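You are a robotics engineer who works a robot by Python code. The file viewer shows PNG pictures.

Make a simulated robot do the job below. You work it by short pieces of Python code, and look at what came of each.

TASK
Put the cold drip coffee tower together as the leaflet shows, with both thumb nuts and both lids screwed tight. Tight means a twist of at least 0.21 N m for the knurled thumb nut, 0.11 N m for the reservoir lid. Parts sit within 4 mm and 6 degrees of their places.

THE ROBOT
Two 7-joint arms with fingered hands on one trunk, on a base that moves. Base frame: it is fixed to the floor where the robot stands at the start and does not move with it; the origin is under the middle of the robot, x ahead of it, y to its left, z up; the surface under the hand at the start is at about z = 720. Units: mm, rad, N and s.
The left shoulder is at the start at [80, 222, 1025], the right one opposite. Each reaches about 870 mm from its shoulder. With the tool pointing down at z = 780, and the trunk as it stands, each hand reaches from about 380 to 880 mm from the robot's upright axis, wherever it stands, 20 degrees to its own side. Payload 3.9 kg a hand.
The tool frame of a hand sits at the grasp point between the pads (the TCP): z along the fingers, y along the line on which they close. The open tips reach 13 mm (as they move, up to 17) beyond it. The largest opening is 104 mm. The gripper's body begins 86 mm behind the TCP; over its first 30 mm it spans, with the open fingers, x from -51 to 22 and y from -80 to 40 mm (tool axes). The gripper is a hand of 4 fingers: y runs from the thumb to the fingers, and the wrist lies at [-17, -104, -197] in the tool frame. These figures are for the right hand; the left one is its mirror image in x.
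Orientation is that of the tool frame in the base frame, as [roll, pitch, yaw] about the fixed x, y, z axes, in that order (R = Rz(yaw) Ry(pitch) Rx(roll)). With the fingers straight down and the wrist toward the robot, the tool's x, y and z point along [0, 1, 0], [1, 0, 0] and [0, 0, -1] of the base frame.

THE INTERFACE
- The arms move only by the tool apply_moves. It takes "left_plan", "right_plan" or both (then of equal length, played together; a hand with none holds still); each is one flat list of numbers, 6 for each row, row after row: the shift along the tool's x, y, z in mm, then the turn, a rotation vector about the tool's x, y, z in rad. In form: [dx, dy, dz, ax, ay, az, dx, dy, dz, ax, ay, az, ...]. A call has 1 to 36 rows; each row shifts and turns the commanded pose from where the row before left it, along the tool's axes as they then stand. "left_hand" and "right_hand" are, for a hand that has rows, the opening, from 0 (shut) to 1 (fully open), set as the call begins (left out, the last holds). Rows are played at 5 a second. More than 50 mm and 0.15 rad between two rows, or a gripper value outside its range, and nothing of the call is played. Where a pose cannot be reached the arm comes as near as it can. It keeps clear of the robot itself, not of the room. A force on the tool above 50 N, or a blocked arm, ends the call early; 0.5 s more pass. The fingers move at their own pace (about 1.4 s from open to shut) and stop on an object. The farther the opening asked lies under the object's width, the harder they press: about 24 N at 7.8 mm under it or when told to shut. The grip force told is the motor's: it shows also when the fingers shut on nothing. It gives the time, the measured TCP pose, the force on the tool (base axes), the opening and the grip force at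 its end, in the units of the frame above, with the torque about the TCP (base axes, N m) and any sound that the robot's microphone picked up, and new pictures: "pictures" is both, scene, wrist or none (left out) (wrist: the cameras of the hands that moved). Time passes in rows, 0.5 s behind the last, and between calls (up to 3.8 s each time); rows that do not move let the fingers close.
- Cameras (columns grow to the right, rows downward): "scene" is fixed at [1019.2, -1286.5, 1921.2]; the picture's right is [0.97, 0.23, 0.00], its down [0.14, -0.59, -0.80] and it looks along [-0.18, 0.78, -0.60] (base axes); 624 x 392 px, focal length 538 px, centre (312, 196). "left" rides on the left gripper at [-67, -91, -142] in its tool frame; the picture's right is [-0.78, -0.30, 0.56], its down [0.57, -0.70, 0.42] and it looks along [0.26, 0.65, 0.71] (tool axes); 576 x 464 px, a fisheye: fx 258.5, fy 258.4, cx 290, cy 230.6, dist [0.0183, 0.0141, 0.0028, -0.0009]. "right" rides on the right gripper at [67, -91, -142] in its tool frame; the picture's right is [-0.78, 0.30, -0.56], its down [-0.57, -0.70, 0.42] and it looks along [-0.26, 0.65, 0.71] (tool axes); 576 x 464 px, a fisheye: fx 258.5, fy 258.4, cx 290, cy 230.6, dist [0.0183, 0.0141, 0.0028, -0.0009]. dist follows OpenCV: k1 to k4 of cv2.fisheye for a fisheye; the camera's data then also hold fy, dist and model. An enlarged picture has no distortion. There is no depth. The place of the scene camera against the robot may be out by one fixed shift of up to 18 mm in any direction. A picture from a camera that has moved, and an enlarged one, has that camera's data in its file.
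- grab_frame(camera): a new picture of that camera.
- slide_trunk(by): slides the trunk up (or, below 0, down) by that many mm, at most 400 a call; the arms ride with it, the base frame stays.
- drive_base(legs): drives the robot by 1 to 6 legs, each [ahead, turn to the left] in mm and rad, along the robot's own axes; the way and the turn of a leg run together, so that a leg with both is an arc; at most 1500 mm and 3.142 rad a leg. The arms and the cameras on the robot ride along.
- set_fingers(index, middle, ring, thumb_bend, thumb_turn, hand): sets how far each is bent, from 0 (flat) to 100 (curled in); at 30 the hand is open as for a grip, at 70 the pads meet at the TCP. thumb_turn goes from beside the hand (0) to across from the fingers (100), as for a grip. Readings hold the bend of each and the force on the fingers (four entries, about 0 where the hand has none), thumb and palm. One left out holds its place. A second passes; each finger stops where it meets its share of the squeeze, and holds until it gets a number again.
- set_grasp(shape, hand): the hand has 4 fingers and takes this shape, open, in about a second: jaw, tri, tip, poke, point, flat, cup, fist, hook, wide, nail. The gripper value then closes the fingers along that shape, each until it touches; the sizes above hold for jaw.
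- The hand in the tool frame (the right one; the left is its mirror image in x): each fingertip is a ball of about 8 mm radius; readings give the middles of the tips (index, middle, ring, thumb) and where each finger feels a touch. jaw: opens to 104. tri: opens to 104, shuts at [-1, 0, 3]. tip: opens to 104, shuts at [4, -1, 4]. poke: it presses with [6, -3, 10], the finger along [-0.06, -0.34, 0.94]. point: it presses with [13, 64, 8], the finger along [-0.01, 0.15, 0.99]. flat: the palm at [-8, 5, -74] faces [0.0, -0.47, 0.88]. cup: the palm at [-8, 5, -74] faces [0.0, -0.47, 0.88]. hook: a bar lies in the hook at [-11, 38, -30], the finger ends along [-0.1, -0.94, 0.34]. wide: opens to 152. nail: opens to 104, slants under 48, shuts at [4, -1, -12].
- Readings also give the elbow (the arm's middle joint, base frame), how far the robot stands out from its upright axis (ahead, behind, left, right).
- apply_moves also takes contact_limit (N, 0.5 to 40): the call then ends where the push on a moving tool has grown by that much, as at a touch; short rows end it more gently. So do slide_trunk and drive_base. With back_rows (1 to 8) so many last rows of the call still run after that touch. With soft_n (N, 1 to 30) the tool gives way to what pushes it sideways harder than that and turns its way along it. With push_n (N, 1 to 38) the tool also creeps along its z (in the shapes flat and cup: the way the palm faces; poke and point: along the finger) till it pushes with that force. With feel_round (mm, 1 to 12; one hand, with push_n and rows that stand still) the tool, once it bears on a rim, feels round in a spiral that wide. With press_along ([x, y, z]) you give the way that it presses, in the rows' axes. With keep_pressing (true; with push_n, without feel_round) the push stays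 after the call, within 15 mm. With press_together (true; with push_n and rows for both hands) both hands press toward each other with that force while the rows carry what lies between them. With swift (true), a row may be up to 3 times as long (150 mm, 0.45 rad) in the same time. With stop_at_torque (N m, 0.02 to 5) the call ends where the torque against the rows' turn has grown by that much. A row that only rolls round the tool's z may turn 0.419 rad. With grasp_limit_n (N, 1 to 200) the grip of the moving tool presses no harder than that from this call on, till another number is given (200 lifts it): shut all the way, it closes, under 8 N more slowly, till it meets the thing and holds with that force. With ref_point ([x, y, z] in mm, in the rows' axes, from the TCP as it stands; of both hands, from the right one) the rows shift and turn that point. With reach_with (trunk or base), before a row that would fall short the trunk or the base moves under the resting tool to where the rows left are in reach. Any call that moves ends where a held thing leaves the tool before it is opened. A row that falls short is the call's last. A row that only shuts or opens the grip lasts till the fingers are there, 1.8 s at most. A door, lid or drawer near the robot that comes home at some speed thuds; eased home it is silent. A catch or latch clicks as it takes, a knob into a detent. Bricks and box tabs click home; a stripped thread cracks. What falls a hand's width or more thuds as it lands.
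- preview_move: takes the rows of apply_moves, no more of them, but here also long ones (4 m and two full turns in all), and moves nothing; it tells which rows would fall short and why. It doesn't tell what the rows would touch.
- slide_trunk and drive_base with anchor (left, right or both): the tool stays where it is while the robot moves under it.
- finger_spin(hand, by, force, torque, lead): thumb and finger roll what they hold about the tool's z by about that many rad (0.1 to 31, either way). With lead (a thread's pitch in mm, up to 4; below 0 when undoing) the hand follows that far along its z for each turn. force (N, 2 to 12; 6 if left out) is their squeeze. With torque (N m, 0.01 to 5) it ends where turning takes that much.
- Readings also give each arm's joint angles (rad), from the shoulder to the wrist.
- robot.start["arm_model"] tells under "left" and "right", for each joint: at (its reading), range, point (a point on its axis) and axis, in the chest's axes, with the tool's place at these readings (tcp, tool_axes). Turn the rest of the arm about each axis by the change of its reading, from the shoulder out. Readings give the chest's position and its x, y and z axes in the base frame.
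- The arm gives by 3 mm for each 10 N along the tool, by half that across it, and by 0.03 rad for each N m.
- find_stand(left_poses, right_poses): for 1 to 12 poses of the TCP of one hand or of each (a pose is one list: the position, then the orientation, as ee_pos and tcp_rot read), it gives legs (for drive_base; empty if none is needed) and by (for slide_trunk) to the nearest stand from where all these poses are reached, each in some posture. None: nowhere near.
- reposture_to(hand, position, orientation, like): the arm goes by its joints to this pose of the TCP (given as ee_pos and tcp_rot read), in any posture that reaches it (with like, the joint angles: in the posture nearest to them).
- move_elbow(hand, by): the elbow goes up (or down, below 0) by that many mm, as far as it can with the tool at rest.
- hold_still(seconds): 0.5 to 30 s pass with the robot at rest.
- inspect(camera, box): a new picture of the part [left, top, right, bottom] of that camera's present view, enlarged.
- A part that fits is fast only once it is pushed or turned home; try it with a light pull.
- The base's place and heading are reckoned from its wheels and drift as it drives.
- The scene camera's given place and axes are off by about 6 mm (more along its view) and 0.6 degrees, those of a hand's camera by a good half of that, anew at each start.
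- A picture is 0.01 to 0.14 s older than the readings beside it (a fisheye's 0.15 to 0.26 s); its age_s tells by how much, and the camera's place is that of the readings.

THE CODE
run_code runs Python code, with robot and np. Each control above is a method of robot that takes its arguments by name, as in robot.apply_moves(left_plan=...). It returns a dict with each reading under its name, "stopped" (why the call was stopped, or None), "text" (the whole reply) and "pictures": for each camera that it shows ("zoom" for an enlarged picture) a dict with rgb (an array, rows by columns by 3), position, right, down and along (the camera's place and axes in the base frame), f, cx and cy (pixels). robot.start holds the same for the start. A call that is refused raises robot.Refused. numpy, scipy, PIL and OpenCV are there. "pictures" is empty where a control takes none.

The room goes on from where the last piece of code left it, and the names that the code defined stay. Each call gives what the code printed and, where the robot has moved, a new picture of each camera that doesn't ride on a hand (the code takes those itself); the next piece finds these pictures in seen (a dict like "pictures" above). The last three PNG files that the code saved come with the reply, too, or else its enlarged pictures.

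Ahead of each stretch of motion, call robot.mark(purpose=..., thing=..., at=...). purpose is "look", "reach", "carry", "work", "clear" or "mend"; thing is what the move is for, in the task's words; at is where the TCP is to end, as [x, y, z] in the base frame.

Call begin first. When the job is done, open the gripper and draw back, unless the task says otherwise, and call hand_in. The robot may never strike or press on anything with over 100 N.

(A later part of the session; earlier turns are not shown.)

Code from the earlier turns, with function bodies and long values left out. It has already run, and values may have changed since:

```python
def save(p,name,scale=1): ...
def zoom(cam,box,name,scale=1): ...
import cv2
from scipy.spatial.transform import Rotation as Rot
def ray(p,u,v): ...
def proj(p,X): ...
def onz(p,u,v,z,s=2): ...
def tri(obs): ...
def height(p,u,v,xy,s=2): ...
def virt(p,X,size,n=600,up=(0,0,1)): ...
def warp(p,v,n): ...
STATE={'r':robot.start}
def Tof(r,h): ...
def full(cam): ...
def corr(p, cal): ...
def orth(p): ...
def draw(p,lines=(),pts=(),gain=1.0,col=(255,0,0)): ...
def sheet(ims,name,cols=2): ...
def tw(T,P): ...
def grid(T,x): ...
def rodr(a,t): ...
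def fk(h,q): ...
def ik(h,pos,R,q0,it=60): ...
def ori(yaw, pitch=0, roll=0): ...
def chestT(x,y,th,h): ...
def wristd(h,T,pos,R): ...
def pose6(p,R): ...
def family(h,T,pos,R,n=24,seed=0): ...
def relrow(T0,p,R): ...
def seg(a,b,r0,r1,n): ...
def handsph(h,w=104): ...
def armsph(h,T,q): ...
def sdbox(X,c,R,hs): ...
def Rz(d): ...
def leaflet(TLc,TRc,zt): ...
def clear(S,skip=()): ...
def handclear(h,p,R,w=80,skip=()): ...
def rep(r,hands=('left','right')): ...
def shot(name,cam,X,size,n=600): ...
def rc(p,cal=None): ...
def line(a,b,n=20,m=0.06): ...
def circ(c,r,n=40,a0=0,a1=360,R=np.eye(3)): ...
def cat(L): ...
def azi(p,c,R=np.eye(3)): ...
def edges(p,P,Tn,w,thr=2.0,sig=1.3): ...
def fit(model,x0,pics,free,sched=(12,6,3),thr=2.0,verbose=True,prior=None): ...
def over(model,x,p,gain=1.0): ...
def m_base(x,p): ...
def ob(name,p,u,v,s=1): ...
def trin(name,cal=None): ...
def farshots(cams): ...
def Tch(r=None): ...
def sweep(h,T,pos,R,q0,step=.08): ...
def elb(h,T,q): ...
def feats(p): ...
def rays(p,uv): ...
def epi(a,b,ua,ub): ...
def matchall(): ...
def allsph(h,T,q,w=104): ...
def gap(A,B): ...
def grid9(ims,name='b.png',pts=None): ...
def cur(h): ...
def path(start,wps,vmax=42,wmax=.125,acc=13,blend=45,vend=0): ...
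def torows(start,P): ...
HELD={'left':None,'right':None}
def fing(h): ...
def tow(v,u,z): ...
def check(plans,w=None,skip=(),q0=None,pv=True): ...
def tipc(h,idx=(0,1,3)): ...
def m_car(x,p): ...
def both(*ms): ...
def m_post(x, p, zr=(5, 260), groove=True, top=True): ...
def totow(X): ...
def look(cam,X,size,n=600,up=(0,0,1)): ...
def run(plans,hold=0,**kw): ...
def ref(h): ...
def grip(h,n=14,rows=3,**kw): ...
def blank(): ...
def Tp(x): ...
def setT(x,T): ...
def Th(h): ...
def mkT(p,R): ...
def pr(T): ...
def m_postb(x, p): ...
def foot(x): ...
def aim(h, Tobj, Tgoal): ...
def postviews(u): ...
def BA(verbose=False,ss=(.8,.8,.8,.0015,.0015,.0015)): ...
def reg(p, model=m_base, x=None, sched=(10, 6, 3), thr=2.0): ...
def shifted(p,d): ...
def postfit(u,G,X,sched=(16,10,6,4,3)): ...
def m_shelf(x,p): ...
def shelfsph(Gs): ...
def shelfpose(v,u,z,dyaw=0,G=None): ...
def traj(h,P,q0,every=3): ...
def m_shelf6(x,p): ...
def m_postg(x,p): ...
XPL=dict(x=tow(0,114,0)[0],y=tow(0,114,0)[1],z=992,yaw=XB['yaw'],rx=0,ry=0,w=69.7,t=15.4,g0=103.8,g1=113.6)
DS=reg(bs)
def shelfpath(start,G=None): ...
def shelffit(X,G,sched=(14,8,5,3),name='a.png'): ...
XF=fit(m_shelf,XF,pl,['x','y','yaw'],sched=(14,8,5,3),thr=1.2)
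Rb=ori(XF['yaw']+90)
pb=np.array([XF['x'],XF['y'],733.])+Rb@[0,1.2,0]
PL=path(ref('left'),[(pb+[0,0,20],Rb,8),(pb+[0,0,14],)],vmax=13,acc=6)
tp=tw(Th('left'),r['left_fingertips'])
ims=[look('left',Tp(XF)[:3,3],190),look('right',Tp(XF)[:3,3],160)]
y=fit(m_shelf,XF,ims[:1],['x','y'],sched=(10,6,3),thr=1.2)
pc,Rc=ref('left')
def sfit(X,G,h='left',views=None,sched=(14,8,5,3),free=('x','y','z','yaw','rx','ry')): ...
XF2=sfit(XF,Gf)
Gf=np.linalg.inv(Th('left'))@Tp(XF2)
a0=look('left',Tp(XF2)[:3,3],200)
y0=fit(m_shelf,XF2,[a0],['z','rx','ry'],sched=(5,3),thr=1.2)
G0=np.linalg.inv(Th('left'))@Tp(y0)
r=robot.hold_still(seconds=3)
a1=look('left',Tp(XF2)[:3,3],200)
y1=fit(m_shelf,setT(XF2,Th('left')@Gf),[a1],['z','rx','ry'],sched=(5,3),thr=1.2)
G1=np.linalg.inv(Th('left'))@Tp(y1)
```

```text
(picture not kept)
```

```python
Gf=np.linalg.inv(Th('left'))@Tp(XF2)
HELD['left']=shelfsph(Gf)
RH=ori(-100,60);PH=np.array([745.,95,1090])
TS=mkT(PH,RH)@Gf     # shelf at the handover (its +u end is the upper one)
print('ends',tw(TS,[[0,112,0],[0,-112,0]]))
def endgrip(TS,sgn,depth=15):
    z=-TS[:3,1];y=TS[:3,2]*sgn;x=np.cross(y,z);R=np.c_[x,y,z]
    return tw(TS,[-3,112.5-depth,-5])[0]+R@[9,2,0],R
pE,RE=endgrip(TS,1);print(pE,RE@[0,1,0])
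st=ref('left')
PL=path(st,[(st[0]+[25,0,70],None,40),((790,140,930),ori(-102,20),60),(PH,RH)],vmax=30,wmax=.09,acc=7)
pre=pE-RE@[0,0,55]
PR=path(ref('right'),[((540,-330,1090),ori(62),60),((650,-140,1230),ori(75,20),60),(pre,RE)],vmax=42,acc=10)
q=check({'left':PL,'right':PR},w={'right':45},pv=False);traj('left',PL,STATE['r']['left_joint angles'],4);traj('right',PR,STATE['r']['right_joint angles'],4)
PR2=path(PR[-1],[(pE,)]);GE=np.linalg.inv(mkT(pE,RE))@TS
def rollabout(T,axis_pt,axis,ang): 
    R=Rot.from_rotvec(np.array(axis)*np.radians(ang)).as_matrix();M=np.eye(4);M[:3,:3]=R;M[:3,3]=axis_pt-R@axis_pt;return M@T
def turnpath(start,TS,GE,back=70,fin=45,sg=-1):
    ax=TS[:3,1];c=tw(TS,[0,0,-5])[0];nrm=TS[:3,2];W=[]
    for ang,b in((0,40),(45,back),(90,back),(135,back),(180,fin)):
        T=rollabout(TS,c,ax,sg*ang);T[:3,3]-=nrm*b;W.append(pr(T@np.linalg.inv(GE))+(25,))
    return path(start,W,vmax=36,wmax=.14,acc=10)
PR3=turnpath(PR2[-1],TS,GE)
HELD['left']=None;HELD['right']=shelfsph(GE)
check({'right':PR2+PR3,'left':[PL[-1]]},w={'right':20,'left':70},q0=q);traj('right',PR2+PR3,q['right'],4);HELD['right']=None;HELD['left']=shelfsph(Gf);blank()
```

```text
ends [[ 735.1    39.59 1183.85]
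 [ 758.01  150.58  990.63]]
[ 730.21   45.36 1169.77] [0.16 0.85 0.51]
rows 19 {('left', 'hand'): (39, 'disc1', 26, 'row 1'), ('left', 'arm'): (22, 'sheet', 12, 'row 1'), ('left', 'held'): (9, 'disc1', 20, 'row 1'), ('right', 'hand'): (95, 'postR', 26, 'row 5'), ('right', 'arm'): (245, 'postR', 10, 'row 19')} between arms 84
   left end q [ 0.3   0.8   0.04  1.7   2.42 -1.26 -1.19] elbow [ 480.  444. 1039.] limit margin 0.44
   right end q [ 1.36  0.85 -0.83  1.66  2.26 -0.96 -0.68] elbow [ 417. -351. 1242.] limit margin 0.42
    0 [742. 155. 751.] [ 0.39  0.86 -0.63  1.56  1.54 -1.13 -1.19] 1045 
    4 [769. 152. 833.] [ 0.46  0.93 -0.52  1.61  1.66 -1.24 -1.14] 1070 
    8 [783. 136. 942.] [ 0.46  0.94 -0.29  1.57  1.99 -1.34 -1.2 ] 1079 
    12 [ 763.  113. 1024.] [ 0.37  0.89 -0.08  1.63  2.25 -1.33 -1.2 ] 1061 
    16 [ 748.   98. 1081.] [ 0.31  0.82  0.02  1.69  2.4  -1.28 -1.19] 1042 
    18 [ 745.   95. 1090.] [ 0.3   0.8   0.04  1.7   2.42 -1.26 -1.19] 1039 
    0 [ 521. -387.  952.] [ 0.7   1.82 -0.95  1.97  2.36 -0.9  -1.21] 1290 
    4 [ 537. -341. 1060.] [ 0.86  1.87 -0.82  2.05  2.41 -1.09 -1.04] 1312 
    8 [ 597. -231. 1163.] [ 1.08  1.59 -0.69  1.98  2.44 -1.21 -0.81] 1284 
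    12 [ 668. -101. 1226.] [ 1.28  1.18 -0.73  1.82  2.37 -1.14 -0.68] 1261 
    16 [ 717.    2. 1218.] [ 1.35  0.89 -0.81  1.69  2.27 -0.98 -0.68] 1244 
    18 [ 725.   18. 1217.] [ 1.36  0.85 -0.83  1.66  2.26 -0.96 -0.68] 1241 
rows 33 {('left', 'hand'): (88, 'sheet', 51, 'row 1'), ('left', 'arm'): (96, 'sheet', 12, 'row 1'), ('right', 'hand'): (92, 'postL', 26, 'row 23'), ('right', 'arm'): (198, 'postR', 12, 'row 8'), ('right', 'held'): (31, 'postL', 12, 'row 18')} between arms 27
   right end q [ 1.86  0.6  -1.34  1.53  1.88 -1.7   2.78] elbow [ 462. -249. 1345.] limit margin 0.22
   left end q [ 0.3   0.8   0.04  1.7   2.42 -1.26 -1.19] elbow [ 480.  444. 1039.] limit margin 0.44
    0 [ 725.   21. 1212.] [ 1.36  0.84 -0.83  1.67  2.26 -0.95 -0.69] 1239 
    4 [ 730.   45. 1170.] [ 1.32  0.79 -0.89  1.68  2.2  -0.88 -0.71] 1222 
    8 [ 724.    5. 1146.] [ 1.27  0.95 -0.94  1.82  2.17 -0.74 -0.53] 1224 
    12 [ 723.  -10. 1137.] [ 1.56  1.16 -1.41  2.09  1.64 -0.33  0.51] 1300 
    16 [ 726.  -12. 1136.] [ 1.57  1.14 -1.44  2.17  1.05 -0.63  1.52] 1301 
    20 [ 729.  -13. 1136.] [ 1.67  1.02 -1.41  2.13  1.17 -1.04  1.98] 1317 
    24 [ 731.  -15. 1135.] [ 1.77  0.87 -1.38  1.97  1.45 -1.36  2.34] 1335 
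    28 [ 733.   -4. 1142.] [ 1.84  0.68 -1.35  1.68  1.75 -1.61  2.65] 1344 
    32 [ 734.    2. 1145.] [ 1.86  0.6  -1.34  1.53  1.88 -1.7   2.78] 1345
at 125 s; pictures: n.png
```

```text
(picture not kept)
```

```python
robot.mark(purpose='mend',thing='shelf',at=[float(x) for x in PH])
r=run({'left':PL,'right':PR},hold=1);fing('left')
XH=sfit(XF2,Gf)
```

```text
t 129.3 stopped None
  left [747.3, 95.4, 1090.7] yaw/pitch/roll -100.0 59.9 0.3 F [0.2, 0.2, -1.7] M [-0.02, -0.01, -0.02] w 52.0 gf 10.9 
    q [0.295, 0.784, 0.045, 1.693, 2.4, -1.278, -1.192] elbow [478.1, 438.7, 1041.6]
  right [725.4, 19.5, 1217.2] yaw/pitch/roll 79.3 30.2 -0.5 F [-0.3, 0.0, 0.2] M [-0.01, -0.01, -0.03] w 50.3 gf 0.0 
    q [1.349, 0.845, -0.824, 1.674, 2.246, -0.96, -0.681] elbow [415.9, -353.8, 1244.8]
   miss [2.3 0.4 0.7] [ 0.06 -0.19  0.26]
   miss [ 0.81  1.39 -0.02] [-0.21  0.08 -0.11]
   {'left_touch': [[-12.1, 28.5, 3.1], [14.1, 29.3, 3.6], None, [-0.3, -28.9, 2.5]]}
left tips [[-9.6, 33.1, 3.6], [10.8, 34.0, 4.3], [30.7, -4.9, -63.4], [0.2, -35.1, 3.2]] ff [6.0, 4.6, 0.0, 0.1, 10.9, 0.0] bend [50.0, 50.0, 100.0, 51.0, 100.0] tri
{'x': 745.19, 'y': 97.61, 'z': 1087.02, 'yaw': 168.9, 'rx': -101.84, 'ry': 21.61} n [122, 53, 112] med 0.99
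tips in shelf frame [[7.0, 37.2, -3.4], [-13.5, 38.1, -3.4], [-30.9, -1.2, 64.8], [-2.7, -31.0, -3.0]]
at 129 s; pictures: scene, a.png
```

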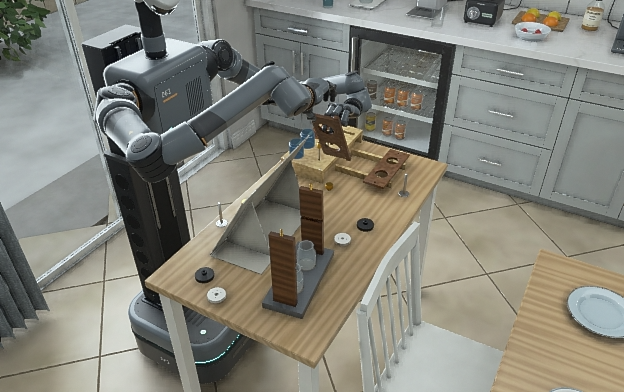

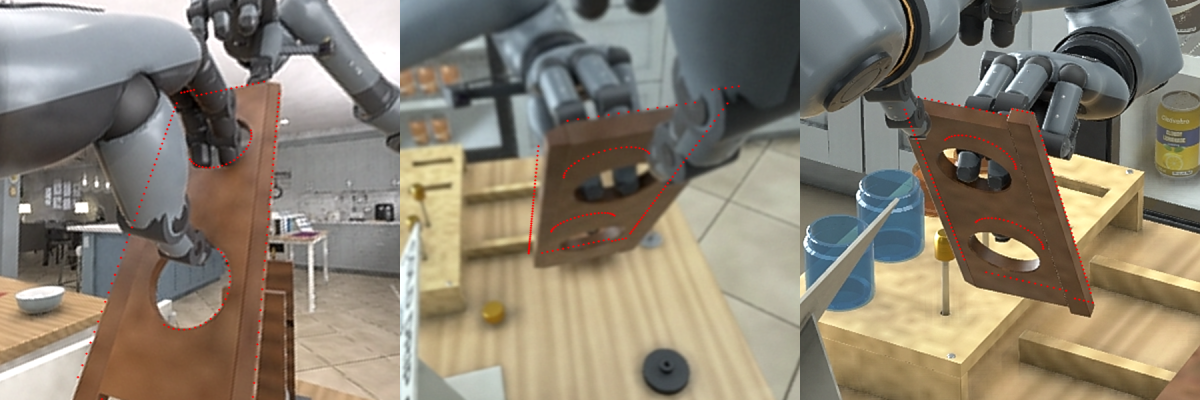

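```python
def m_shelf(x,p):
    T=Tp(x);R=T[:3,:3];c=T[:3,3];top=(R.T@(p['P0']-c))[2]>-5;sg=1 if top else -1
    f=lambda v,u,z=0:c+R@np.array([v,u,z if top else -x['th']-z]);L=[]
    vf,vl,vt,vb,hl,hb,th=x['vf'],x['vl'],x['vt'],x['vb'],x['hl'],x['hb'],x['th']
    L+=[line(f(vf,-hl),f(vf,hl),40),line(f(vb,-hb+3,-1.9),f(vb,hb-3,-1.9),40)]
    for s in(-1,1):
        L+=[line(f(vl,s*hb),f(vt,s*hb),14),line(f(vf,s*hl),f(vl,s*hl),5)]
        h=f(0,s*x['hu']);aa=azi(p,h,R);L.append(circ(h,x['hr'],24,aa-80,aa+80,R))
    return cat(L)
XF2['th']=10
XH=sfit(XF2,Gf,sched=(10,6,4,3))
TS=Tp(XH);print(np.linalg.inv(Th('left'))@TS,Gf)
pE,RE=endgrip(TS,1);print('right tips at goal, shelf frame',tw(np.linalg.inv(TS)@mkT(pE,RE),STATE['r']['right_fingertips']))
print('now',tw(np.linalg.inv(TS)@Th('right'),STATE['r']['right_fingertips']))
```

```text
{'x': 746.18, 'y': 93.59, 'z': 1088.07, 'yaw': 169.7, 'rx': -103.22, 'ry': 18.68} n [121, 150, 165] med 0.65
tips in shelf frame [[8.7, 34.4, -0.8], [-11.7, 35.3, -1.3], [-30.9, -3.5, 66.7], [-0.9, -33.8, -0.1]]
[[-1.   -0.    0.01 -0.8 ]
 [-0.    1.   -0.   -1.29]
 [-0.01 -0.   -1.    3.02]
 [ 0.    0.    0.    1.  ]] [[-1.   -0.01  0.01  1.51]
 [-0.01  1.    0.01 -2.57]
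 [-0.01  0.01 -1.    1.07]
 [ 0.    0.    0.    1.  ]]
right tips at goal, shelf frame [[ 16.   93.8  30.3]
 [ -5.2  93.2  30.7]
 [-25.9  96.1  30.7]
 [  5.8  94.8 -37.7]]
now [[ 16.9  146.48  31.33]
 [ -4.3  146.13  31.61]
 [-24.97 149.28  31.47]
 [  7.12 147.28 -36.73]]
at 129 s; pictures: a.png
```

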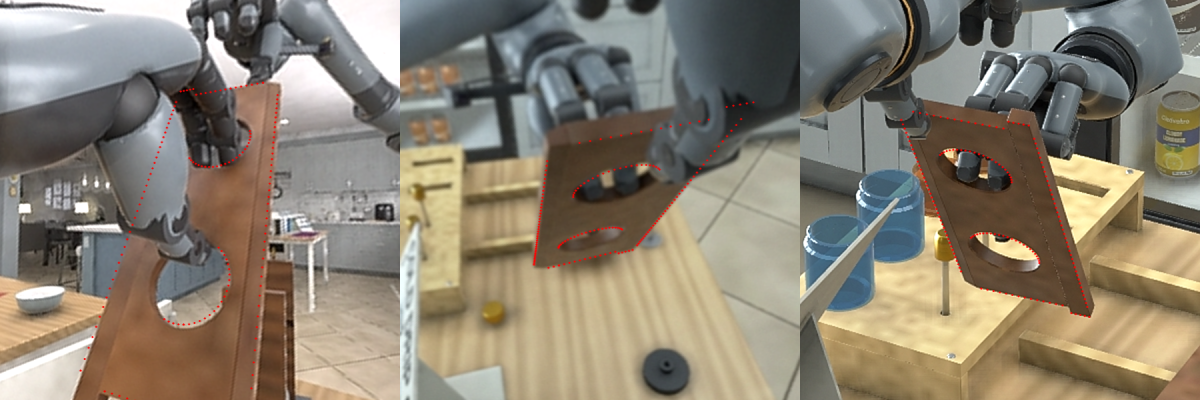

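```python
robot.mark(purpose='mend',thing='shelf',at=[float(x) for x in pE])
pc,Rc=ref('right');pm,Rm=cur('right')
r=run({'right':path((pc,Rc),[(pE+(pc-pm)*.5,RE)],vmax=20,acc=8)},right_hand=0.3)
print(tw(np.linalg.inv(TS)@Th('right'),r['right_fingertips']))
r=grip('right',24,6);fing('left');print(r['left_contact_force'])
XH=sfit(XH,np.linalg.inv(Th('left'))@TS,sched=(10,6,4,3))
print('right tips',tw(np.linalg.inv(Tp(XH))@Th('right'),r['right_fingertips']))
```

```text
t 131.1 stopped None
  right [731.4, 43.4, 1168.7] yaw/pitch/roll 79.6 29.9 -0.1 F [0.1, -0.1, -0.7] M [-0.03, -0.01, 0.01] w 31.3 gf 0.1 
    q [1.302, 0.768, -0.878, 1.672, 2.178, -0.899, -0.703] elbow [427.0, -337.2, 1220.7]
   miss [ 0.71 -0.2  -2.4 ] [ 0.04 -0.03 -0.18]
[[ 14.07  91.54  18.42]
 [ -5.13  92.07  18.77]
 [-25.42  95.21  17.92]
 [  6.2   93.12 -29.5 ]]
t 133.2 stopped None
  right [731.6, 43.4, 1168.4] yaw/pitch/roll 79.6 29.9 -0.2 F [-0.1, 0.8, 0.0] M [0.02, -0.03, 0.03] w 3.4 gf 23.8 
    q [1.302, 0.766, -0.878, 1.67, 2.178, -0.901, -0.705] elbow [427.0, -337.2, 1220.7]
   miss [ 0.91 -0.2  -2.7 ] [ 0.02 -0.14 -0.24]
   {'right_mean force': [-0.17, 0.04, 0.17], 'right_touch': [[8.3, 3.0, 3.6], [-10.8, 2.3, 3.9], [-29.7, 1.1, 0.1], [0.3, -7.2, 1.1]]}
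right tips [[7.1, 7.9, 4.3], [-11.4, 7.7, 4.1], [-30.9, 7.8, -0.4], [-0.6, -13.0, 3.2]] ff [12.5, 7.6, 3.0, 0.0, 23.3, 0.0] bend [70.0, 70.0, 70.0, 66.0, 100.0] jaw
left tips [[-9.6, 33.1, 3.6], [10.8, 34.0, 4.3], [30.7, -4.9, -63.4], [0.2, -34.8, 3.2]] ff [5.7, 4.7, 0.1, 0.1, 10.4, 0.1] bend [50.0, 50.0, 100.0, 50.0, 100.0] tri
[0.2, -0.2, -1.2]
{'x': 746.39, 'y': 92.75, 'z': 1088.59, 'yaw': 168.5, 'rx': -101.38, 'ry': 22.28} n [108, 143, 162] med 0.62
tips in shelf frame [[9.2, 33.5, -0.1], [-11.2, 34.4, -0.0], [-28.4, -5.3, 68.0], [-0.3, -34.4, -0.0]]
right tips [[ 12.66  90.37   3.93]
 [ -5.83  90.6    4.28]
 [-25.31  95.14   5.01]
 [  4.35  91.7  -16.72]]
at 133 s; pictures: scene, a.png
```

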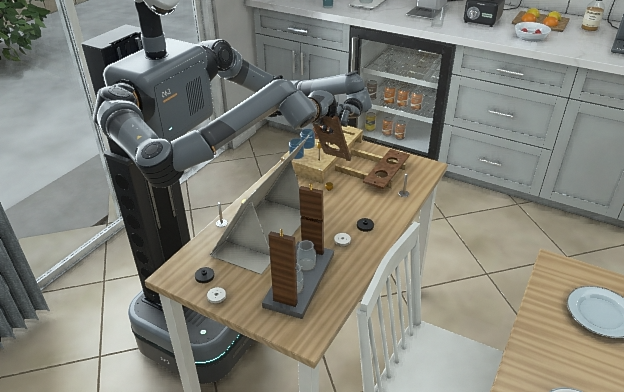

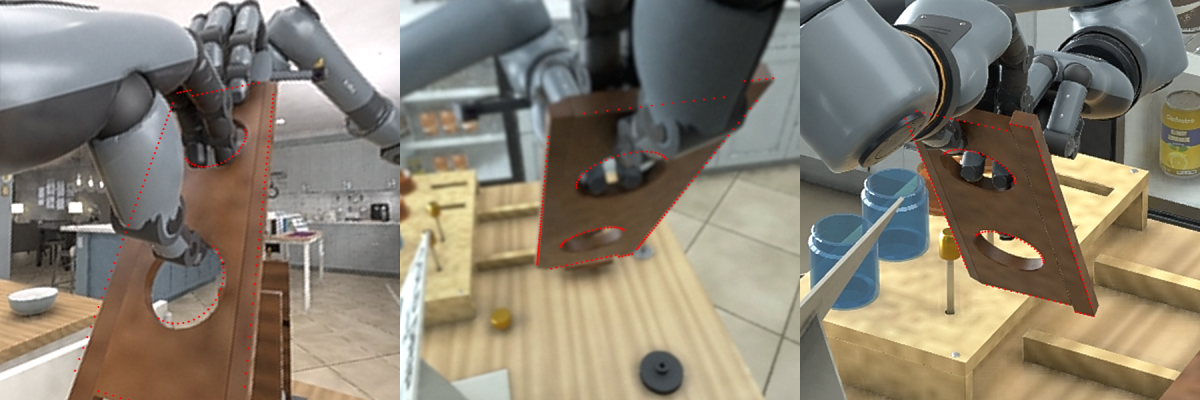

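```python
TS=Tp(XH);GE=np.linalg.inv(Th('right'))@TS
def turnpath(start,TS,GE,back=72,fin=35,sg=-1,ex=15):
    ax=TS[:3,1];c=tw(TS,[0,0,-5])[0];nrm=TS[:3,2];W=[]
    for ang,b in((0,40),(45,back),(90,back),(135,back),(180,fin)):
        T=rollabout(TS,c,ax,sg*ang);T[:3,3]-=nrm*b;T=rollabout(T,PH,[0,0,1],ex*ang/180);W.append(pr(T@np.linalg.inv(GE))+(25,))
    return path(start,W,vmax=36,wmax=.14,acc=10)
pc,Rc=ref('right')
PR3=[(pc,Rc)]*2+turnpath((pc,Rc),TS,GE)
pl_,Rl_=ref('left')
PL=[(pl_,Rl_)]*14+path((pl_,Rl_),[(pl_,Rz(15)@Rl_)],wmax=.03)
HELD['left']=None;HELD['right']=shelfsph(GE)
check({'right':PR3,'left':PL},w={'right':10,'left':70})
# shelf against the left hand
SL=lambda P:np.c_[handsph('left',70)[:,:3]@P[1].T+P[0],handsph('left',70)[:,3]]
K=np.array(HELD['right']);print([round(gap(np.c_[K[:,:3]@R.T+p,K[:,3]],SL(PL[min(i,len(PL)-1)]))) for i,(p,R) in enumerate(PR3)]);blank()
```

```text
rows 28 {('left', 'hand'): (73, 'sheet', 51, 'row 24'), ('left', 'arm'): (94, 'sheet', 13, 'row 25'), ('right', 'hand'): (91, 'postL', 26, 'row 17'), ('right', 'arm'): (197, 'postR', 12, 'row 5'), ('right', 'held'): (27, 'postL', 12, 'row 16')} between arms 30
   right end q [ 1.92  0.53 -1.43  1.38  1.91 -1.63  2.43] elbow [ 468. -225. 1361.] limit margin 0.37
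   left end q [ 0.09  0.81  0.1   1.95  2.31 -0.95 -1.15] elbow [ 431.  468. 1034.] limit margin 0.46
   every row is in reach
[-2, -2, 3, 17, 37, 37, 37, 38, 38, 38, 35, 32, 30, 29, 27, 27, 29, 31, 34, 36, 36, 34, 32, 30, 29, 29, 28, 28]
at 133 s; pictures: scene, n.png
```

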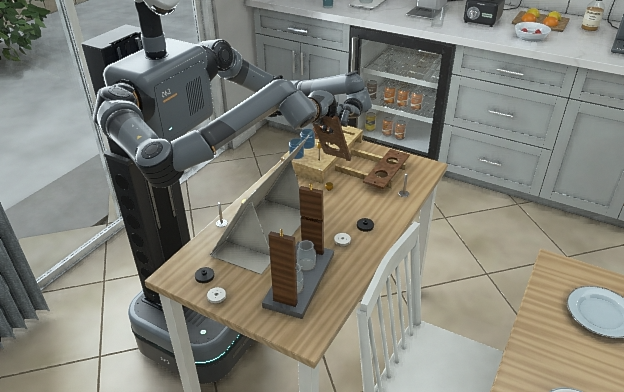

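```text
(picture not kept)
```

```python
def turnpath(start,TS,GE,back=66,fin=35,sg=-1,ex=15,up=45):
    ax=TS[:3,1];c=tw(TS,[0,0,-5])[0];nrm=TS[:3,2];W=[]
    for ang,b,z in((0,36,0),(45,back,up*.8),(90,back,up),(135,back,up),(180,fin,up)):
        T=rollabout(TS,c,ax,sg*ang);T[:3,3]-=nrm*b;T=rollabout(T,PH,[0,0,1],ex*ang/180);T[2,3]+=z;W.append(pr(T@np.linalg.inv(GE))+(25,))
    return path(start,W,vmax=34,wmax=.135,acc=9)
PR3=[(pc,Rc)]*2+turnpath((pc,Rc),TS,GE)
PL=[(pl_,Rl_)]*7+path((pl_,Rl_),[(pl_+[0,0,45],Rz(15)@Rl_)],vmax=6,wmax=.025,acc=2)
check({'right':PR3,'left':PL},w={'right':10,'left':70},pv=False)
g=[round(gap(np.c_[K[:,:3]@R.T+p,K[:,3]],SL(PL[min(i,len(PL)-1)]))) for i,(p,R) in enumerate(PR3)];print(g)
if min(g[4:])>15:
    robot.mark(purpose='mend',thing='shelf',at=[float(x) for x in PR3[-1][0]])
    r=run({'right':PR3,'left':PL},left_hand=0.68,hold=1);fing('right');fing('left')
    Fl=np.diag([-1.,1,-1,1]);Fl[2,3]=-10   # same board, proper face up
    GE2=GE@np.diag([1.,-1,-1,1]);GE2[:3,3]=tw(GE,[0,0,-10])[0]
    XH2=sfit(dict(XH,hr=25),GE2,h='right',sched=(20,14,8,5,3))
    print('left tips',tw(np.linalg.inv(Tp(XH2))@Th('left'),r['left_fingertips']))
```

```text
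rows 29 {('left', 'hand'): (88, 'sheet', 51, 'row 1'), ('left', 'arm'): (96, 'sheet', 12, 'row 1'), ('right', 'hand'): (130, 'postL', 50, 'row 5'), ('right', 'arm'): (202, 'postR', 12, 'row 5'), ('right', 'held'): (56, 'postL', 8, 'row 14')} between arms 30
   right end q [ 2.03  0.52 -1.47  1.3   2.01 -1.67  2.37] elbow [ 458. -211. 1389.] limit margin 0.34
   left end q [ 0.13  0.88  0.14  2.    2.32 -0.91 -1.04] elbow [ 443.  477. 1050.] limit margin 0.46
[-2, -2, 2, 15, 32, 29, 26, 23, 21, 19, 17, 15, 13, 13, 14, 16, 19, 22, 26, 31, 34, 34, 32, 30, 29, 29, 28, 28, 28]
at 133 s; pictures: none, as the robot has not moved
```

```python
PR3=[(pc,Rc)]*2+turnpath((pc,Rc),TS,GE,back=78,up=48)
PL=[(pl_,Rl_)]*4+path((pl_,Rl_),[(pl_+[0,0,48],Rz(15)@Rl_)],vmax=8,wmax=.03,acc=3)
check({'right':PR3,'left':PL},w={'right':10,'left':70},pv=False)
g=[round(gap(np.c_[K[:,:3]@R.T+p,K[:,3]],SL(PL[min(i,len(PL)-1)]))) for i,(p,R) in enumerate(PR3)];print(g)
if min(g[4:])>15:
    robot.mark(purpose='mend',thing='shelf',at=[float(x) for x in PR3[-1][0]])
    r=run({'right':PR3,'left':PL},left_hand=0.68,hold=1);fing('right');fing('left')
    GE2=GE@np.diag([1.,-1,-1,1]);GE2[:3,3]=tw(GE,[0,0,-10])[0]
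    XH2=sfit(dict(XH,hr=25),GE2,h='right',sched=(20,14,8,5,3))
    print('left tips',tw(np.linalg.inv(Tp(XH2))@Th('left'),r['left_fingertips']))
```

```text
rows 29 {('left', 'hand'): (88, 'sheet', 51, 'row 1'), ('left', 'arm'): (96, 'sheet', 12, 'row 1'), ('right', 'hand'): (129, 'postL', 50, 'row 5'), ('right', 'arm'): (201, 'postR', 12, 'row 5'), ('right', 'held'): (45, 'postL', 8, 'row 14')} between arms 30
   right end q [ 2.03  0.52 -1.46  1.29  2.01 -1.68  2.37] elbow [ 459. -211. 1389.] limit margin 0.33
   left end q [ 0.13  0.88  0.14  2.    2.32 -0.9  -1.04] elbow [ 444.  477. 1051.] limit margin 0.46
[-2, -2, 2, 15, 33, 34, 35, 36, 37, 38, 36, 34, 33, 33, 33, 34, 36, 37, 40, 43, 45, 43, 39, 36, 33, 31, 29, 28, 28]
t 140.2 stopped None
  right [757.3, 10.8, 1196.0] yaw/pitch/roll -85.5 -30.9 -0.1 F [-0.6, -0.2, -0.8] M [-0.06, -0.01, -0.03] w 3.3 gf 23.9 
    q [2.033, 0.515, -1.47, 1.285, 2.011, -1.676, 2.372] elbow [458.1, -208.1, 1389.7]
  left [745.7, 93.8, 1139.2] yaw/pitch/roll -85.1 59.9 0.2 F [-0.5, 1.2, -0.8] M [-0.01, 0.02, -0.03] w 72.6 gf 0.1 
    q [0.138, 0.874, 0.141, 2.002, 2.307, -0.906, -1.025] elbow [443.2, 476.5, 1051.8]
   miss [-0.25  0.88 -1.17] [-0.23  0.05  0.01]
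   miss [ 0.7 -1.2  1.2] [ 0.1  -0.11  0.1 ]
   {'right_touch': [[8.3, 3.7, 3.9], [-10.6, 2.3, 4.5], [-29.7, 1.6, 0.1], [0.1, -7.4, 1.7]]}
right tips [[7.1, 7.9, 4.3], [-10.7, 6.7, 3.4], [-30.9, 7.8, -0.4], [0.5, -11.6, 2.0]] ff [13.3, 7.2, 2.1, 0.0, 22.3, 0.0] bend [70.0, 70.0, 71.0, 66.0, 100.0] jaw
left tips [[-11.0, 43.3, 4.1], [11.0, 42.8, 3.4], [30.1, -6.8, -53.9], [0.6, -43.7, 3.5]] ff [0.0, 0.0, 0.0, 0.0, 0.1, 0.0] bend [43.0, 43.0, 95.0, 42.0, 99.0] tri
{'x': 747.72, 'y': 64.41, 'z': 1117.05, 'yaw': 1.97, 'rx': -104.73, 'ry': 2.09} n [127, 137, 153] med 1.12
tips in shelf frame [[13.2, -91.1, -14.0], [-4.6, -92.0, -14.4], [-24.6, -95.7, -17.2], [5.0, -93.7, 4.8]]
left tips [[-13.47 -47.66  31.38]
 [  8.36 -47.19  34.17]
 [ 22.     2.42  93.  ]
 [ -1.85  39.33  33.04]]
at 140 s; pictures: scene, a.png
```

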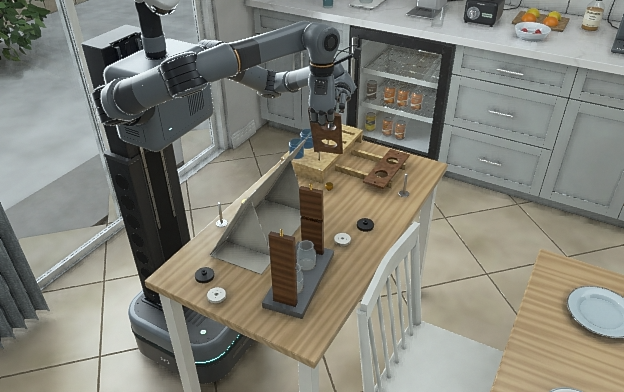

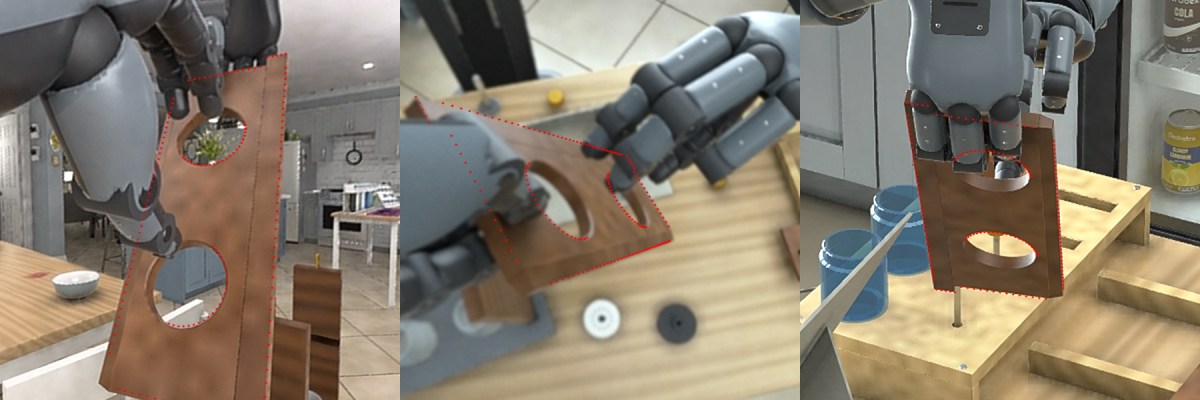

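```python
def lfit(X,model=None,size=170,du=(-55,55),sched=(8,5,3)):
    T=Tp(X);ims=[look('left',tw(T,[0,u,0])[0],size) for u in du]
    return fit(model or m_shelf,X,ims,['x','y','z','yaw','rx','ry'],sched=sched,thr=1.2),ims
XL,ims=lfit(XH2)
print('left tips',tw(np.linalg.inv(Tp(XL))@Th('left'),r['left_fingertips']))
def bridge(T,depth=8,pitch=-3,yaw=-90,du=-1.0):
    R=ori(yaw,pitch);return pr(T@mkT(np.array([0,du,-depth])-R@[0,0,3.8],R))
pB,RB=bridge(Tp(XL));pc,Rc=ref('left');pm,Rm=cur('left')
print(pB-pm,np.degrees(Rot.from_matrix(RB@Rm.T).as_rotvec()))
robot.mark(purpose='mend',thing='shelf',at=[float(x) for x in pB])
pB=pB+(pc-pm)*.5
r=run({'left':path((pc,Rc),[(pB-RB@[0,0,24],RB,6),(pB,)],vmax=7,wmax=.03,acc=4)},contact_limit=4)
XL,ims=lfit(XL)
print('left tips',tw(np.linalg.inv(Tp(XL))@Th('left'),r['left_fingertips']))
sheet([over(m_shelf,XL,p,1.3) for p in ims],'a.png')
```

```text
{'x': 747.34, 'y': 67.25, 'z': 1116.72, 'yaw': 2.89, 'rx': -104.9, 'ry': -1.9} n [81, 105] med 0.51
left tips [[-12.02 -49.51  29.36]
 [  9.9  -48.99  31.43]
 [ 25.31   0.49  89.94]
 [ -0.61  37.5   30.9 ]]
[  1.75 -30.79 -23.54] [ 2.7   1.89 -3.17]
t 142.5 stopped None
  left [747.8, 65.3, 1115.3] yaw/pitch/roll -85.9 56.9 -2.5 F [0.8, 0.0, 0.1] M [-0.02, 0.02, 0.0] w 72.6 gf 0.1 
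    q [0.227, 0.871, 0.012, 1.946, 2.271, -0.913, -1.021] elbow [464.2, 463.6, 1052.5]
   miss [0.7  1.69 0.24] [ 0.18 -0.22 -0.02]
{'x': 746.51, 'y': 66.53, 'z': 1116.31, 'yaw': 2.24, 'rx': -104.92, 'ry': 0.24} n [67, 93] med 0.46
left tips [[ -9.68 -42.77  -8.25]
 [ 12.31 -42.37  -7.09]
 [ 30.35   3.98  53.2 ]
 [  2.04  44.04  -2.66]]
at 143 s; pictures: scene, a.png
```

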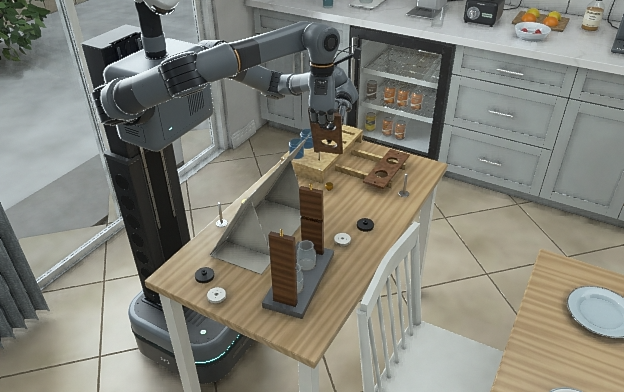

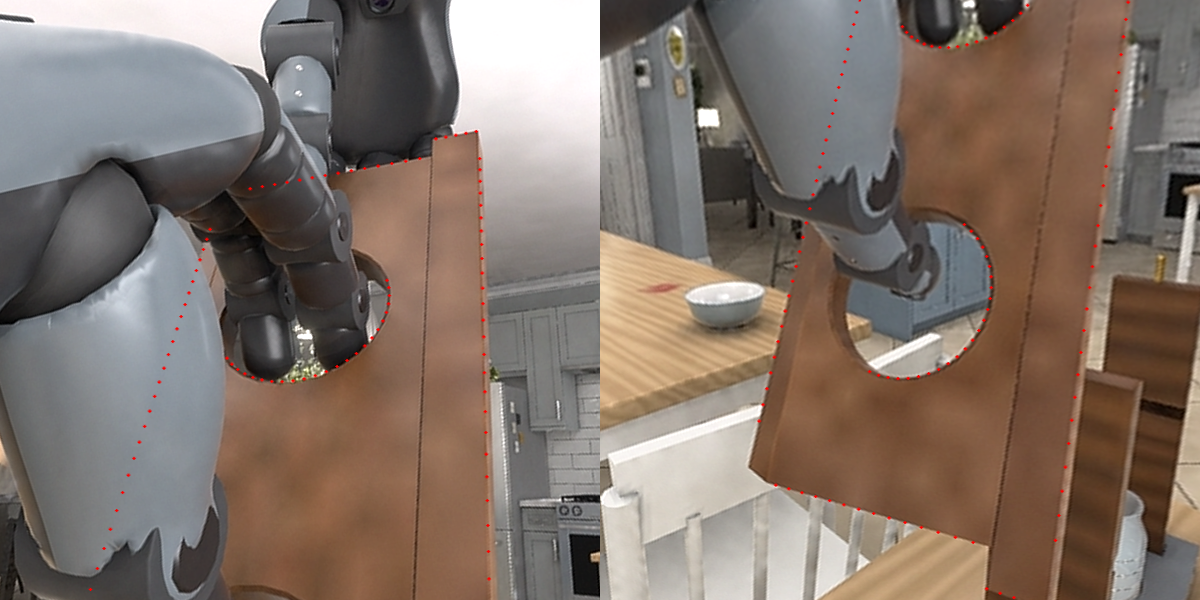

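```python
pc,Rc=ref('left')
r=run({'left':[(pc+Rc@[-0.6*k,0.8*k,3.5*k],Rc) for k in(.6,1)]},contact_limit=4)
r=grip('left',16,6)
XL,ims=lfit(XL)
print('left tips',tw(np.linalg.inv(Tp(XL))@Th('left'),r['left_fingertips']),r['right_contact_force'])
sheet([cv2.resize(over(m_shelf,XL,p,1.3),(400,400),interpolation=cv2.INTER_AREA) for p in ims],'a.png')
GL=np.linalg.inv(Th('left'))@Tp(XL);print(GL)
# next: right lets go and leaves, left levels the shelf
pc,Rc=ref('right')
PR=[(pc,Rc)]*2+path((pc,Rc),[(pc-Rc@[0,0,50],None,20),((700,-170,1230),ori(-40,-10),70),((560,-380,1060),ori(10),70),((500,-400,960),ori(22))],vmax=42,acc=10)
traj('right',PR,r['right_joint angles'],4)
pl_,Rl_=ref('left');HELD['left']=shelfsph(GL);HELD['right']=None
ph=shelfpose(-70,-42,1045,-8,GL)
PL=[(pl_,Rl_)]*10+path((pl_,Rl_),[((735,20,1110),ori(-95,25),60),ph],vmax=30,wmax=.1,acc=8)
traj('left',PL,r['left_joint angles'],4)
q=check({'left':PL,'right':PR},w={'right':40})
P4=path(PL[-1],[shelfpose(-84,-42,1030,-8,GL)+(15,),shelfpose(-84,-42,945,-8,GL)+(20,),shelfpose(-81,0,888.5,0,GL)],vmax=25,acc=6)
check({'left':P4,'right':[PR[-1]]},q0=q);P5=path(P4[-1],[shelfpose(0,0,888.5,0,GL)]);HELD['left']=None;check({'left':P4+P5,'right':[PR[-1]]},q0=q);HELD['left']=shelfsph(GL)
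```

```text
t 143.2 stopped None
  left [746.6, 60.0, 1113.3] yaw/pitch/roll -85.9 56.9 -2.5 F [0.0, 0.0, -0.1] M [0.0, 0.0, 0.0] w 72.6 gf 0.0 
    q [0.232, 0.867, 0.005, 1.946, 2.264, -0.906, -1.019] elbow [466.8, 459.2, 1051.5]
   miss [ 0.02 -0.22 -0.55] [ 0.18 -0.22 -0.02]
t 145.3 stopped None
  left [746.8, 60.0, 1113.3] yaw/pitch/roll -85.9 57.0 -2.5 F [-0.8, -0.3, 0.9] M [0.01, 0.0, 0.04] w 51.2 gf 16.3 
    q [0.234, 0.867, 0.005, 1.946, 2.264, -0.908, -1.021] elbow [466.2, 460.1, 1053.1]
   miss [ 0.22 -0.22 -0.55] [ 0.12 -0.23 -0.01]
   {'left_mean force': [-0.03, -0.33, 0.22], 'left_touch': [[-11.5, 30.2, 5.2], [14.4, 29.9, 4.4], None, [1.0, -29.3, 3.1]]}
left tips [[-10.3, 34.8, 3.8], [11.1, 35.7, 3.4], [29.9, -6.4, -62.2], [1.6, -34.9, 2.7]] ff [7.8, 8.8, 0.1, 0.0, 15.3, 0.1] bend [50.0, 49.0, 100.0, 51.0, 100.0] tri
{'x': 747.33, 'y': 65.99, 'z': 1115.05, 'yaw': 1.86, 'rx': -106.37, 'ry': 0.66} n [70, 94] med 0.48
left tips [[-10.64 -35.84 -12.49]
 [ 10.75 -36.72 -11.65]
 [ 27.87   0.84  57.08]
 [  0.99  33.65  -6.37]] [0.1, 0.6, -1.5]
[[ 1.    0.    0.02  0.69]
 [ 0.   -1.   -0.07 -1.77]
 [ 0.02  0.07 -1.   -5.97]
 [ 0.    0.    0.    1.  ]]
    0 [ 758.   10. 1197.] [ 2.03  0.51 -1.47  1.28  2.01 -1.67  2.37] 1390 
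    4 [ 758.  -19. 1237.] [ 2.07  0.56 -1.45  1.23  2.02 -1.75  2.28] 1402 
    8 [ 726. -103. 1234.] [ 2.05  0.86 -1.49  1.62  1.82 -1.67  1.9 ] 1410 
    12 [ 681. -198. 1206.] [ 1.96  1.27 -1.52  2.04  1.58 -1.45  1.47] 1388 
    16 [ 606. -312. 1115.] [ 1.71  1.83 -1.62  2.35  1.44 -0.95  0.8 ] 1338 
    20 [ 531. -390. 1012.] [ 1.55  2.06 -1.81  2.3   1.76 -0.59 -0.15] 1325 
    24 [ 500. -400.  960.] [ 1.51  2.06 -1.91  2.26  1.92 -0.51 -0.48] 1322 
    0 [ 747.   60. 1114.] [ 0.23  0.86  0.    1.95  2.27 -0.91 -1.02] 1052 
    4 [ 747.   60. 1114.] [ 0.23  0.86  0.    1.95  2.27 -0.91 -1.02] 1052 
    8 [ 747.   60. 1114.] [ 0.23  0.86  0.    1.95  2.27 -0.91 -1.02] 1052 
    12 [ 744.   51. 1113.] [ 0.31  0.95 -0.07  1.97  2.2  -0.9  -0.93] 1077 
    16 [ 733.   18. 1108.] [ 0.64  1.08 -0.37  1.99  1.98 -0.98 -0.64] 1142 
    20 [ 688.  -79. 1077.] [ 0.99  0.89 -0.75  1.98  1.64 -1.06 -0.33] 1164 
    24 [ 645. -169. 1047.] [ 1.23  0.59 -0.99  1.79  1.47 -1.16 -0.19] 1180 
    27 [ 633. -194. 1039.] [ 1.29  0.49 -1.05  1.7   1.46 -1.19 -0.17] 1186 
rows 28 {('left', 'hand'): (25, 'postR', 26, 'row 28'), ('left', 'arm'): (103, 'sheet', 12, 'row 1'), ('left', 'held'): (24, 'postR', 30, 'row 28'), ('right', 'hand'): (93, 'postR', 42, 'row 18'), ('right', 'arm'): (291, 'postR', 15, 'row 22')} between arms 32
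   left end q [ 1.29  0.49 -1.05  1.7   1.46 -1.19 -0.17] elbow [ 618.  235. 1187.] limit margin 0.51
   right end q [ 1.51  2.06 -1.91  2.26  1.92 -0.51 -0.48] elbow [ 103. -405. 1323.] limit margin 0.16
   every row is in reach
rows 12 {('left', 'hand'): (15, 'postR', 22, 'row 5'), ('left', 'arm'): (39, 'postL', 15, 'row 12'), ('left', 'held'): (4, 'postL', 49, 'row 11'), ('right', 'hand'): (156, 'postR', 38, 'row 1'), ('right', 'arm'): (294, 'postR', 15, 'row 1')} between arms 139
   left end q [ 1.02  0.56 -1.25  1.78  1.13 -0.95 -0.05] elbow [ 596.  285. 1114.] limit margin 0.73
   right end q [ 1.51  2.06 -1.91  2.26  1.92 -0.51 -0.48] elbow [ 103. -405. 1323.] limit margin 0.26
rows 18 {('left', 'hand'): (15, 'postR', 22, 'row 5'), ('left', 'arm'): (32, 'postL', 15, 'row 15'), ('right', 'hand'): (156, 'postR', 38, 'row 1'), ('right', 'arm'): (294, 'postR', 15, 'row 1')} between arms 139
   left end q [ 1.1   0.47 -1.19  1.46  1.34 -0.94 -0.32] elbow [ 602.  252. 1128.] limit margin 0.73
   right end q [ 1.51  2.06 -1.91  2.26  1.92 -0.51 -0.48] elbow [ 103. -405. 1323.] limit margin 0.26
at 145 s; pictures: scene, a.png
```

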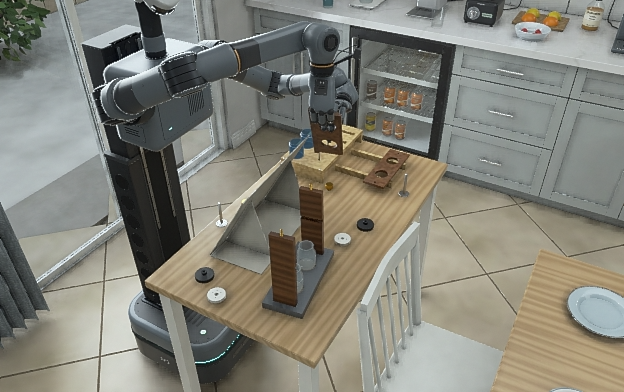

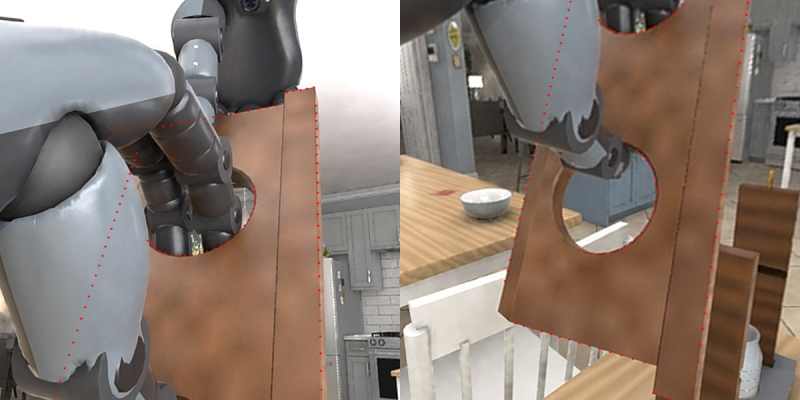

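```python
robot.mark(purpose='carry',thing='shelf',at=[float(x) for x in shelfpose(0,0,888.5,0,GL)[0]])
r=run({'left':PL,'right':PR},right_hand=0.4,hold=1);fing('left')
XH3=sfit(XL,GL,sched=(14,8,5,3));GL=np.linalg.inv(Th('left'))@Tp(XH3);print(GL,totow(Tp(XH3)[:3,3]))
```

```text
t 152.6 stopped None
  left [634.1, -195.3, 1036.5] yaw/pitch/roll -105.3 -4.0 1.4 F [0.8, 0.4, -0.3] M [-0.04, 0.01, 0.03] w 50.4 gf 15.6 
    q [1.283, 0.478, -1.035, 1.691, 1.443, -1.201, -0.169] elbow [615.4, 231.1, 1183.9]
  right [498.5, -399.9, 958.8] yaw/pitch/roll 21.8 -0.2 0.0 F [0.7, 0.6, 0.1] M [0.01, 0.01, 0.01] w 40.8 gf 0.1 
    q [1.447, 2.066, -1.848, 2.26, 1.925, -0.504, -0.478] elbow [103.6, -405.8, 1324.1]
   miss [ 1.4  -1.61 -2.41] [ 0.13 -0.07  0.32]
   miss [-1.5  0.1 -1.2] [-0.08  0.19 -0.16]
   {'left_touch': [[-12.1, 29.0, 4.2], [14.3, 29.9, 3.7], None, [-0.7, -28.8, 1.6]]}
left tips [[-10.3, 34.8, 3.8], [11.3, 34.3, 3.5], [29.5, -4.5, -64.6], [-0.6, -34.5, 3.0]] ff [7.6, 8.2, 0.0, 0.0, 14.9, 0.0] bend [50.0, 50.0, 100.0, 52.0, 100.0] tri
{'x': 634.98, 'y': -193.11, 'z': 1041.92, 'yaw': -14.45, 'rx': 1.13, 'ry': 0.47} n [128, 151, 143] med 0.61
tips in shelf frame [[-10.9, -36.7, -11.6], [10.7, -36.6, -10.6], [27.2, -2.3, 60.2], [-0.3, 32.2, -6.3]]
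[[ 1.   -0.02  0.03  0.39]
 [-0.01 -1.   -0.06 -2.72]
 [ 0.03  0.06 -1.   -5.24]
 [ 0.    0.    0.    1.  ]] [ -68.56  -42.39 1041.92]
at 153 s; pictures: scene, a.png
```

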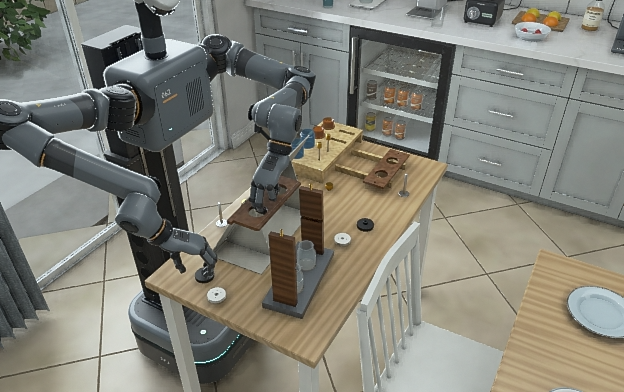

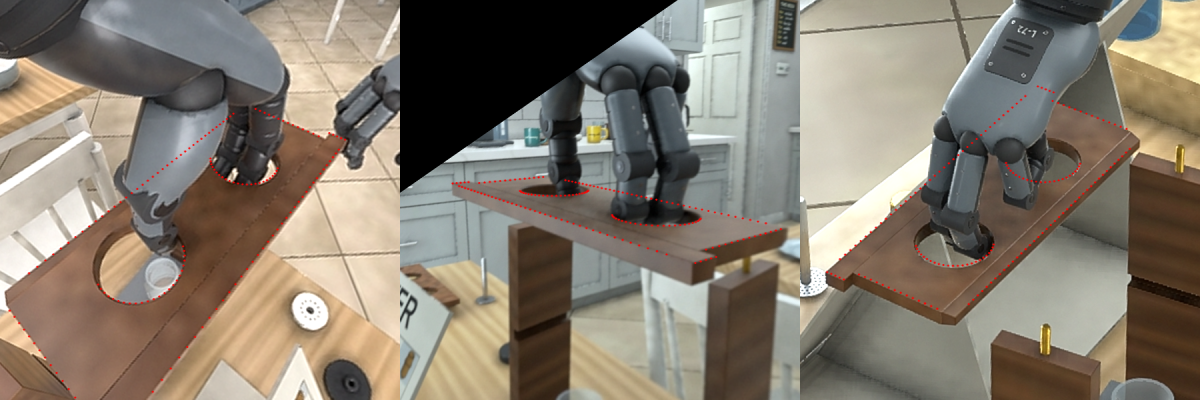

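```python
HELD['left']=shelfsph(GL)
P4=path(ref('left'),[shelfpose(-86,-42,1030,-8,GL)+(12,),shelfpose(-87,-40,945,-7,GL)+(18,),shelfpose(-86,-15,905,0,GL)+(10,),shelfpose(-84,0,888.5,0,GL)],vmax=24,acc=6)
check({'left':P4},pv=False);check({'left':P4[:-4]},pv=False)
r=run({'left':P4},hold=1);fing('left')
def m_frame(x,p):
    # both posts with their grooves, placed by the base's pose
    L=[]
    for s,yw in((1,0),(-1,180)):
        c=np.array([x['x'],x['y'],0])+Rz(x['yaw'])@[0,s*114,0]
        L.append(m_postg(dict(XPL,x=c[0],y=c[1],z=x['z']+249.6,yaw=x['yaw']+yw,g0=103.4,g1=114.3),p))
    return cat(L)
def m_tower(x,p): return cat([m_base(x,p),m_frame(x,p)])
ims=[look('left',tow(-40,105,885),70),look('left',tow(-40,-105,885),70),look('right',tow(-40,105,885),70),look('right',tow(-40,-105,885),70),look('scene',tow(-40,105,885),90),look('scene',tow(-40,-105,885),90)]
sheet([cv2.resize(draw(p,gain=1.5),(400,400),interpolation=cv2.INTER_AREA) for p in ims],'b.png',3)
XH4=sfit(XH3,GL,sched=(10,6,4,3));T=Tp(XH4);print('centre',totow(T[:3,3]),'lead corners',[totow(c) for c in tw(T,[[32.5,-112.5,0],[32.5,112.5,0]])])
```

```text
rows 12 {('left', 'hand'): (18, 'postR', 22, 'row 5'), ('left', 'arm'): (41, 'postL', 15, 'row 12'), ('left', 'held'): (8, 'postL', 49, 'row 11')} between arms 133
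   left end q [ 1.01  0.56 -1.23  1.8   1.12 -0.96 -0.06] elbow [ 596.  286. 1108.] limit margin 0.72
rows 8 {('left', 'hand'): (18, 'postR', 22, 'row 5'), ('left', 'arm'): (69, 'postL', 14, 'row 8'), ('left', 'held'): (13, 'postR', 28, 'row 8')} between arms 133
   left end q [ 1.07  0.51 -1.21  1.77  1.18 -1.   -0.07] elbow [ 601.  265. 1120.] limit margin 0.75
t 155.5 stopped None
  left [626.3, -150.3, 882.1] yaw/pitch/roll -98.6 -3.6 2.0 F [-0.1, -0.2, 0.0] M [0.0, -0.02, 0.01] w 50.4 gf 16.3 
    q [1.005, 0.555, -1.236, 1.789, 1.121, -0.956, -0.065] elbow [596.6, 284.6, 1108.8]
   miss [ 1.47  1.06 -1.  ] [ 0.13 -0.16 -0.04]
   {'left_touch': [[-12.0, 29.8, 4.0], [13.4, 29.7, 4.1], None, [0.4, -28.8, 2.4]]}
left tips [[-10.3, 34.8, 3.8], [11.3, 34.3, 3.5], [29.5, -4.5, -64.6], [-0.6, -34.5, 3.0]] ff [7.7, 8.2, 0.0, 0.1, 14.8, 0.0] bend [50.0, 50.0, 100.0, 52.0, 100.0] tri
{'x': 625.18, 'y': -149.68, 'z': 886.6, 'yaw': -7.95, 'rx': 0.72, 'ry': 0.38} n [134, 125, 117] med 0.8
tips in shelf frame [[-9.3, -34.9, -10.7], [12.3, -34.7, -9.5], [28.2, -0.0, 61.4], [1.1, 34.1, -5.5]]
centre [-84.14  -0.68 886.6 ] lead corners [array([ -51.99, -113.28,  885.7 ]), array([-51.29, 111.71, 887.19])]
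at 155 s; pictures: scene, b.png, a.png
```

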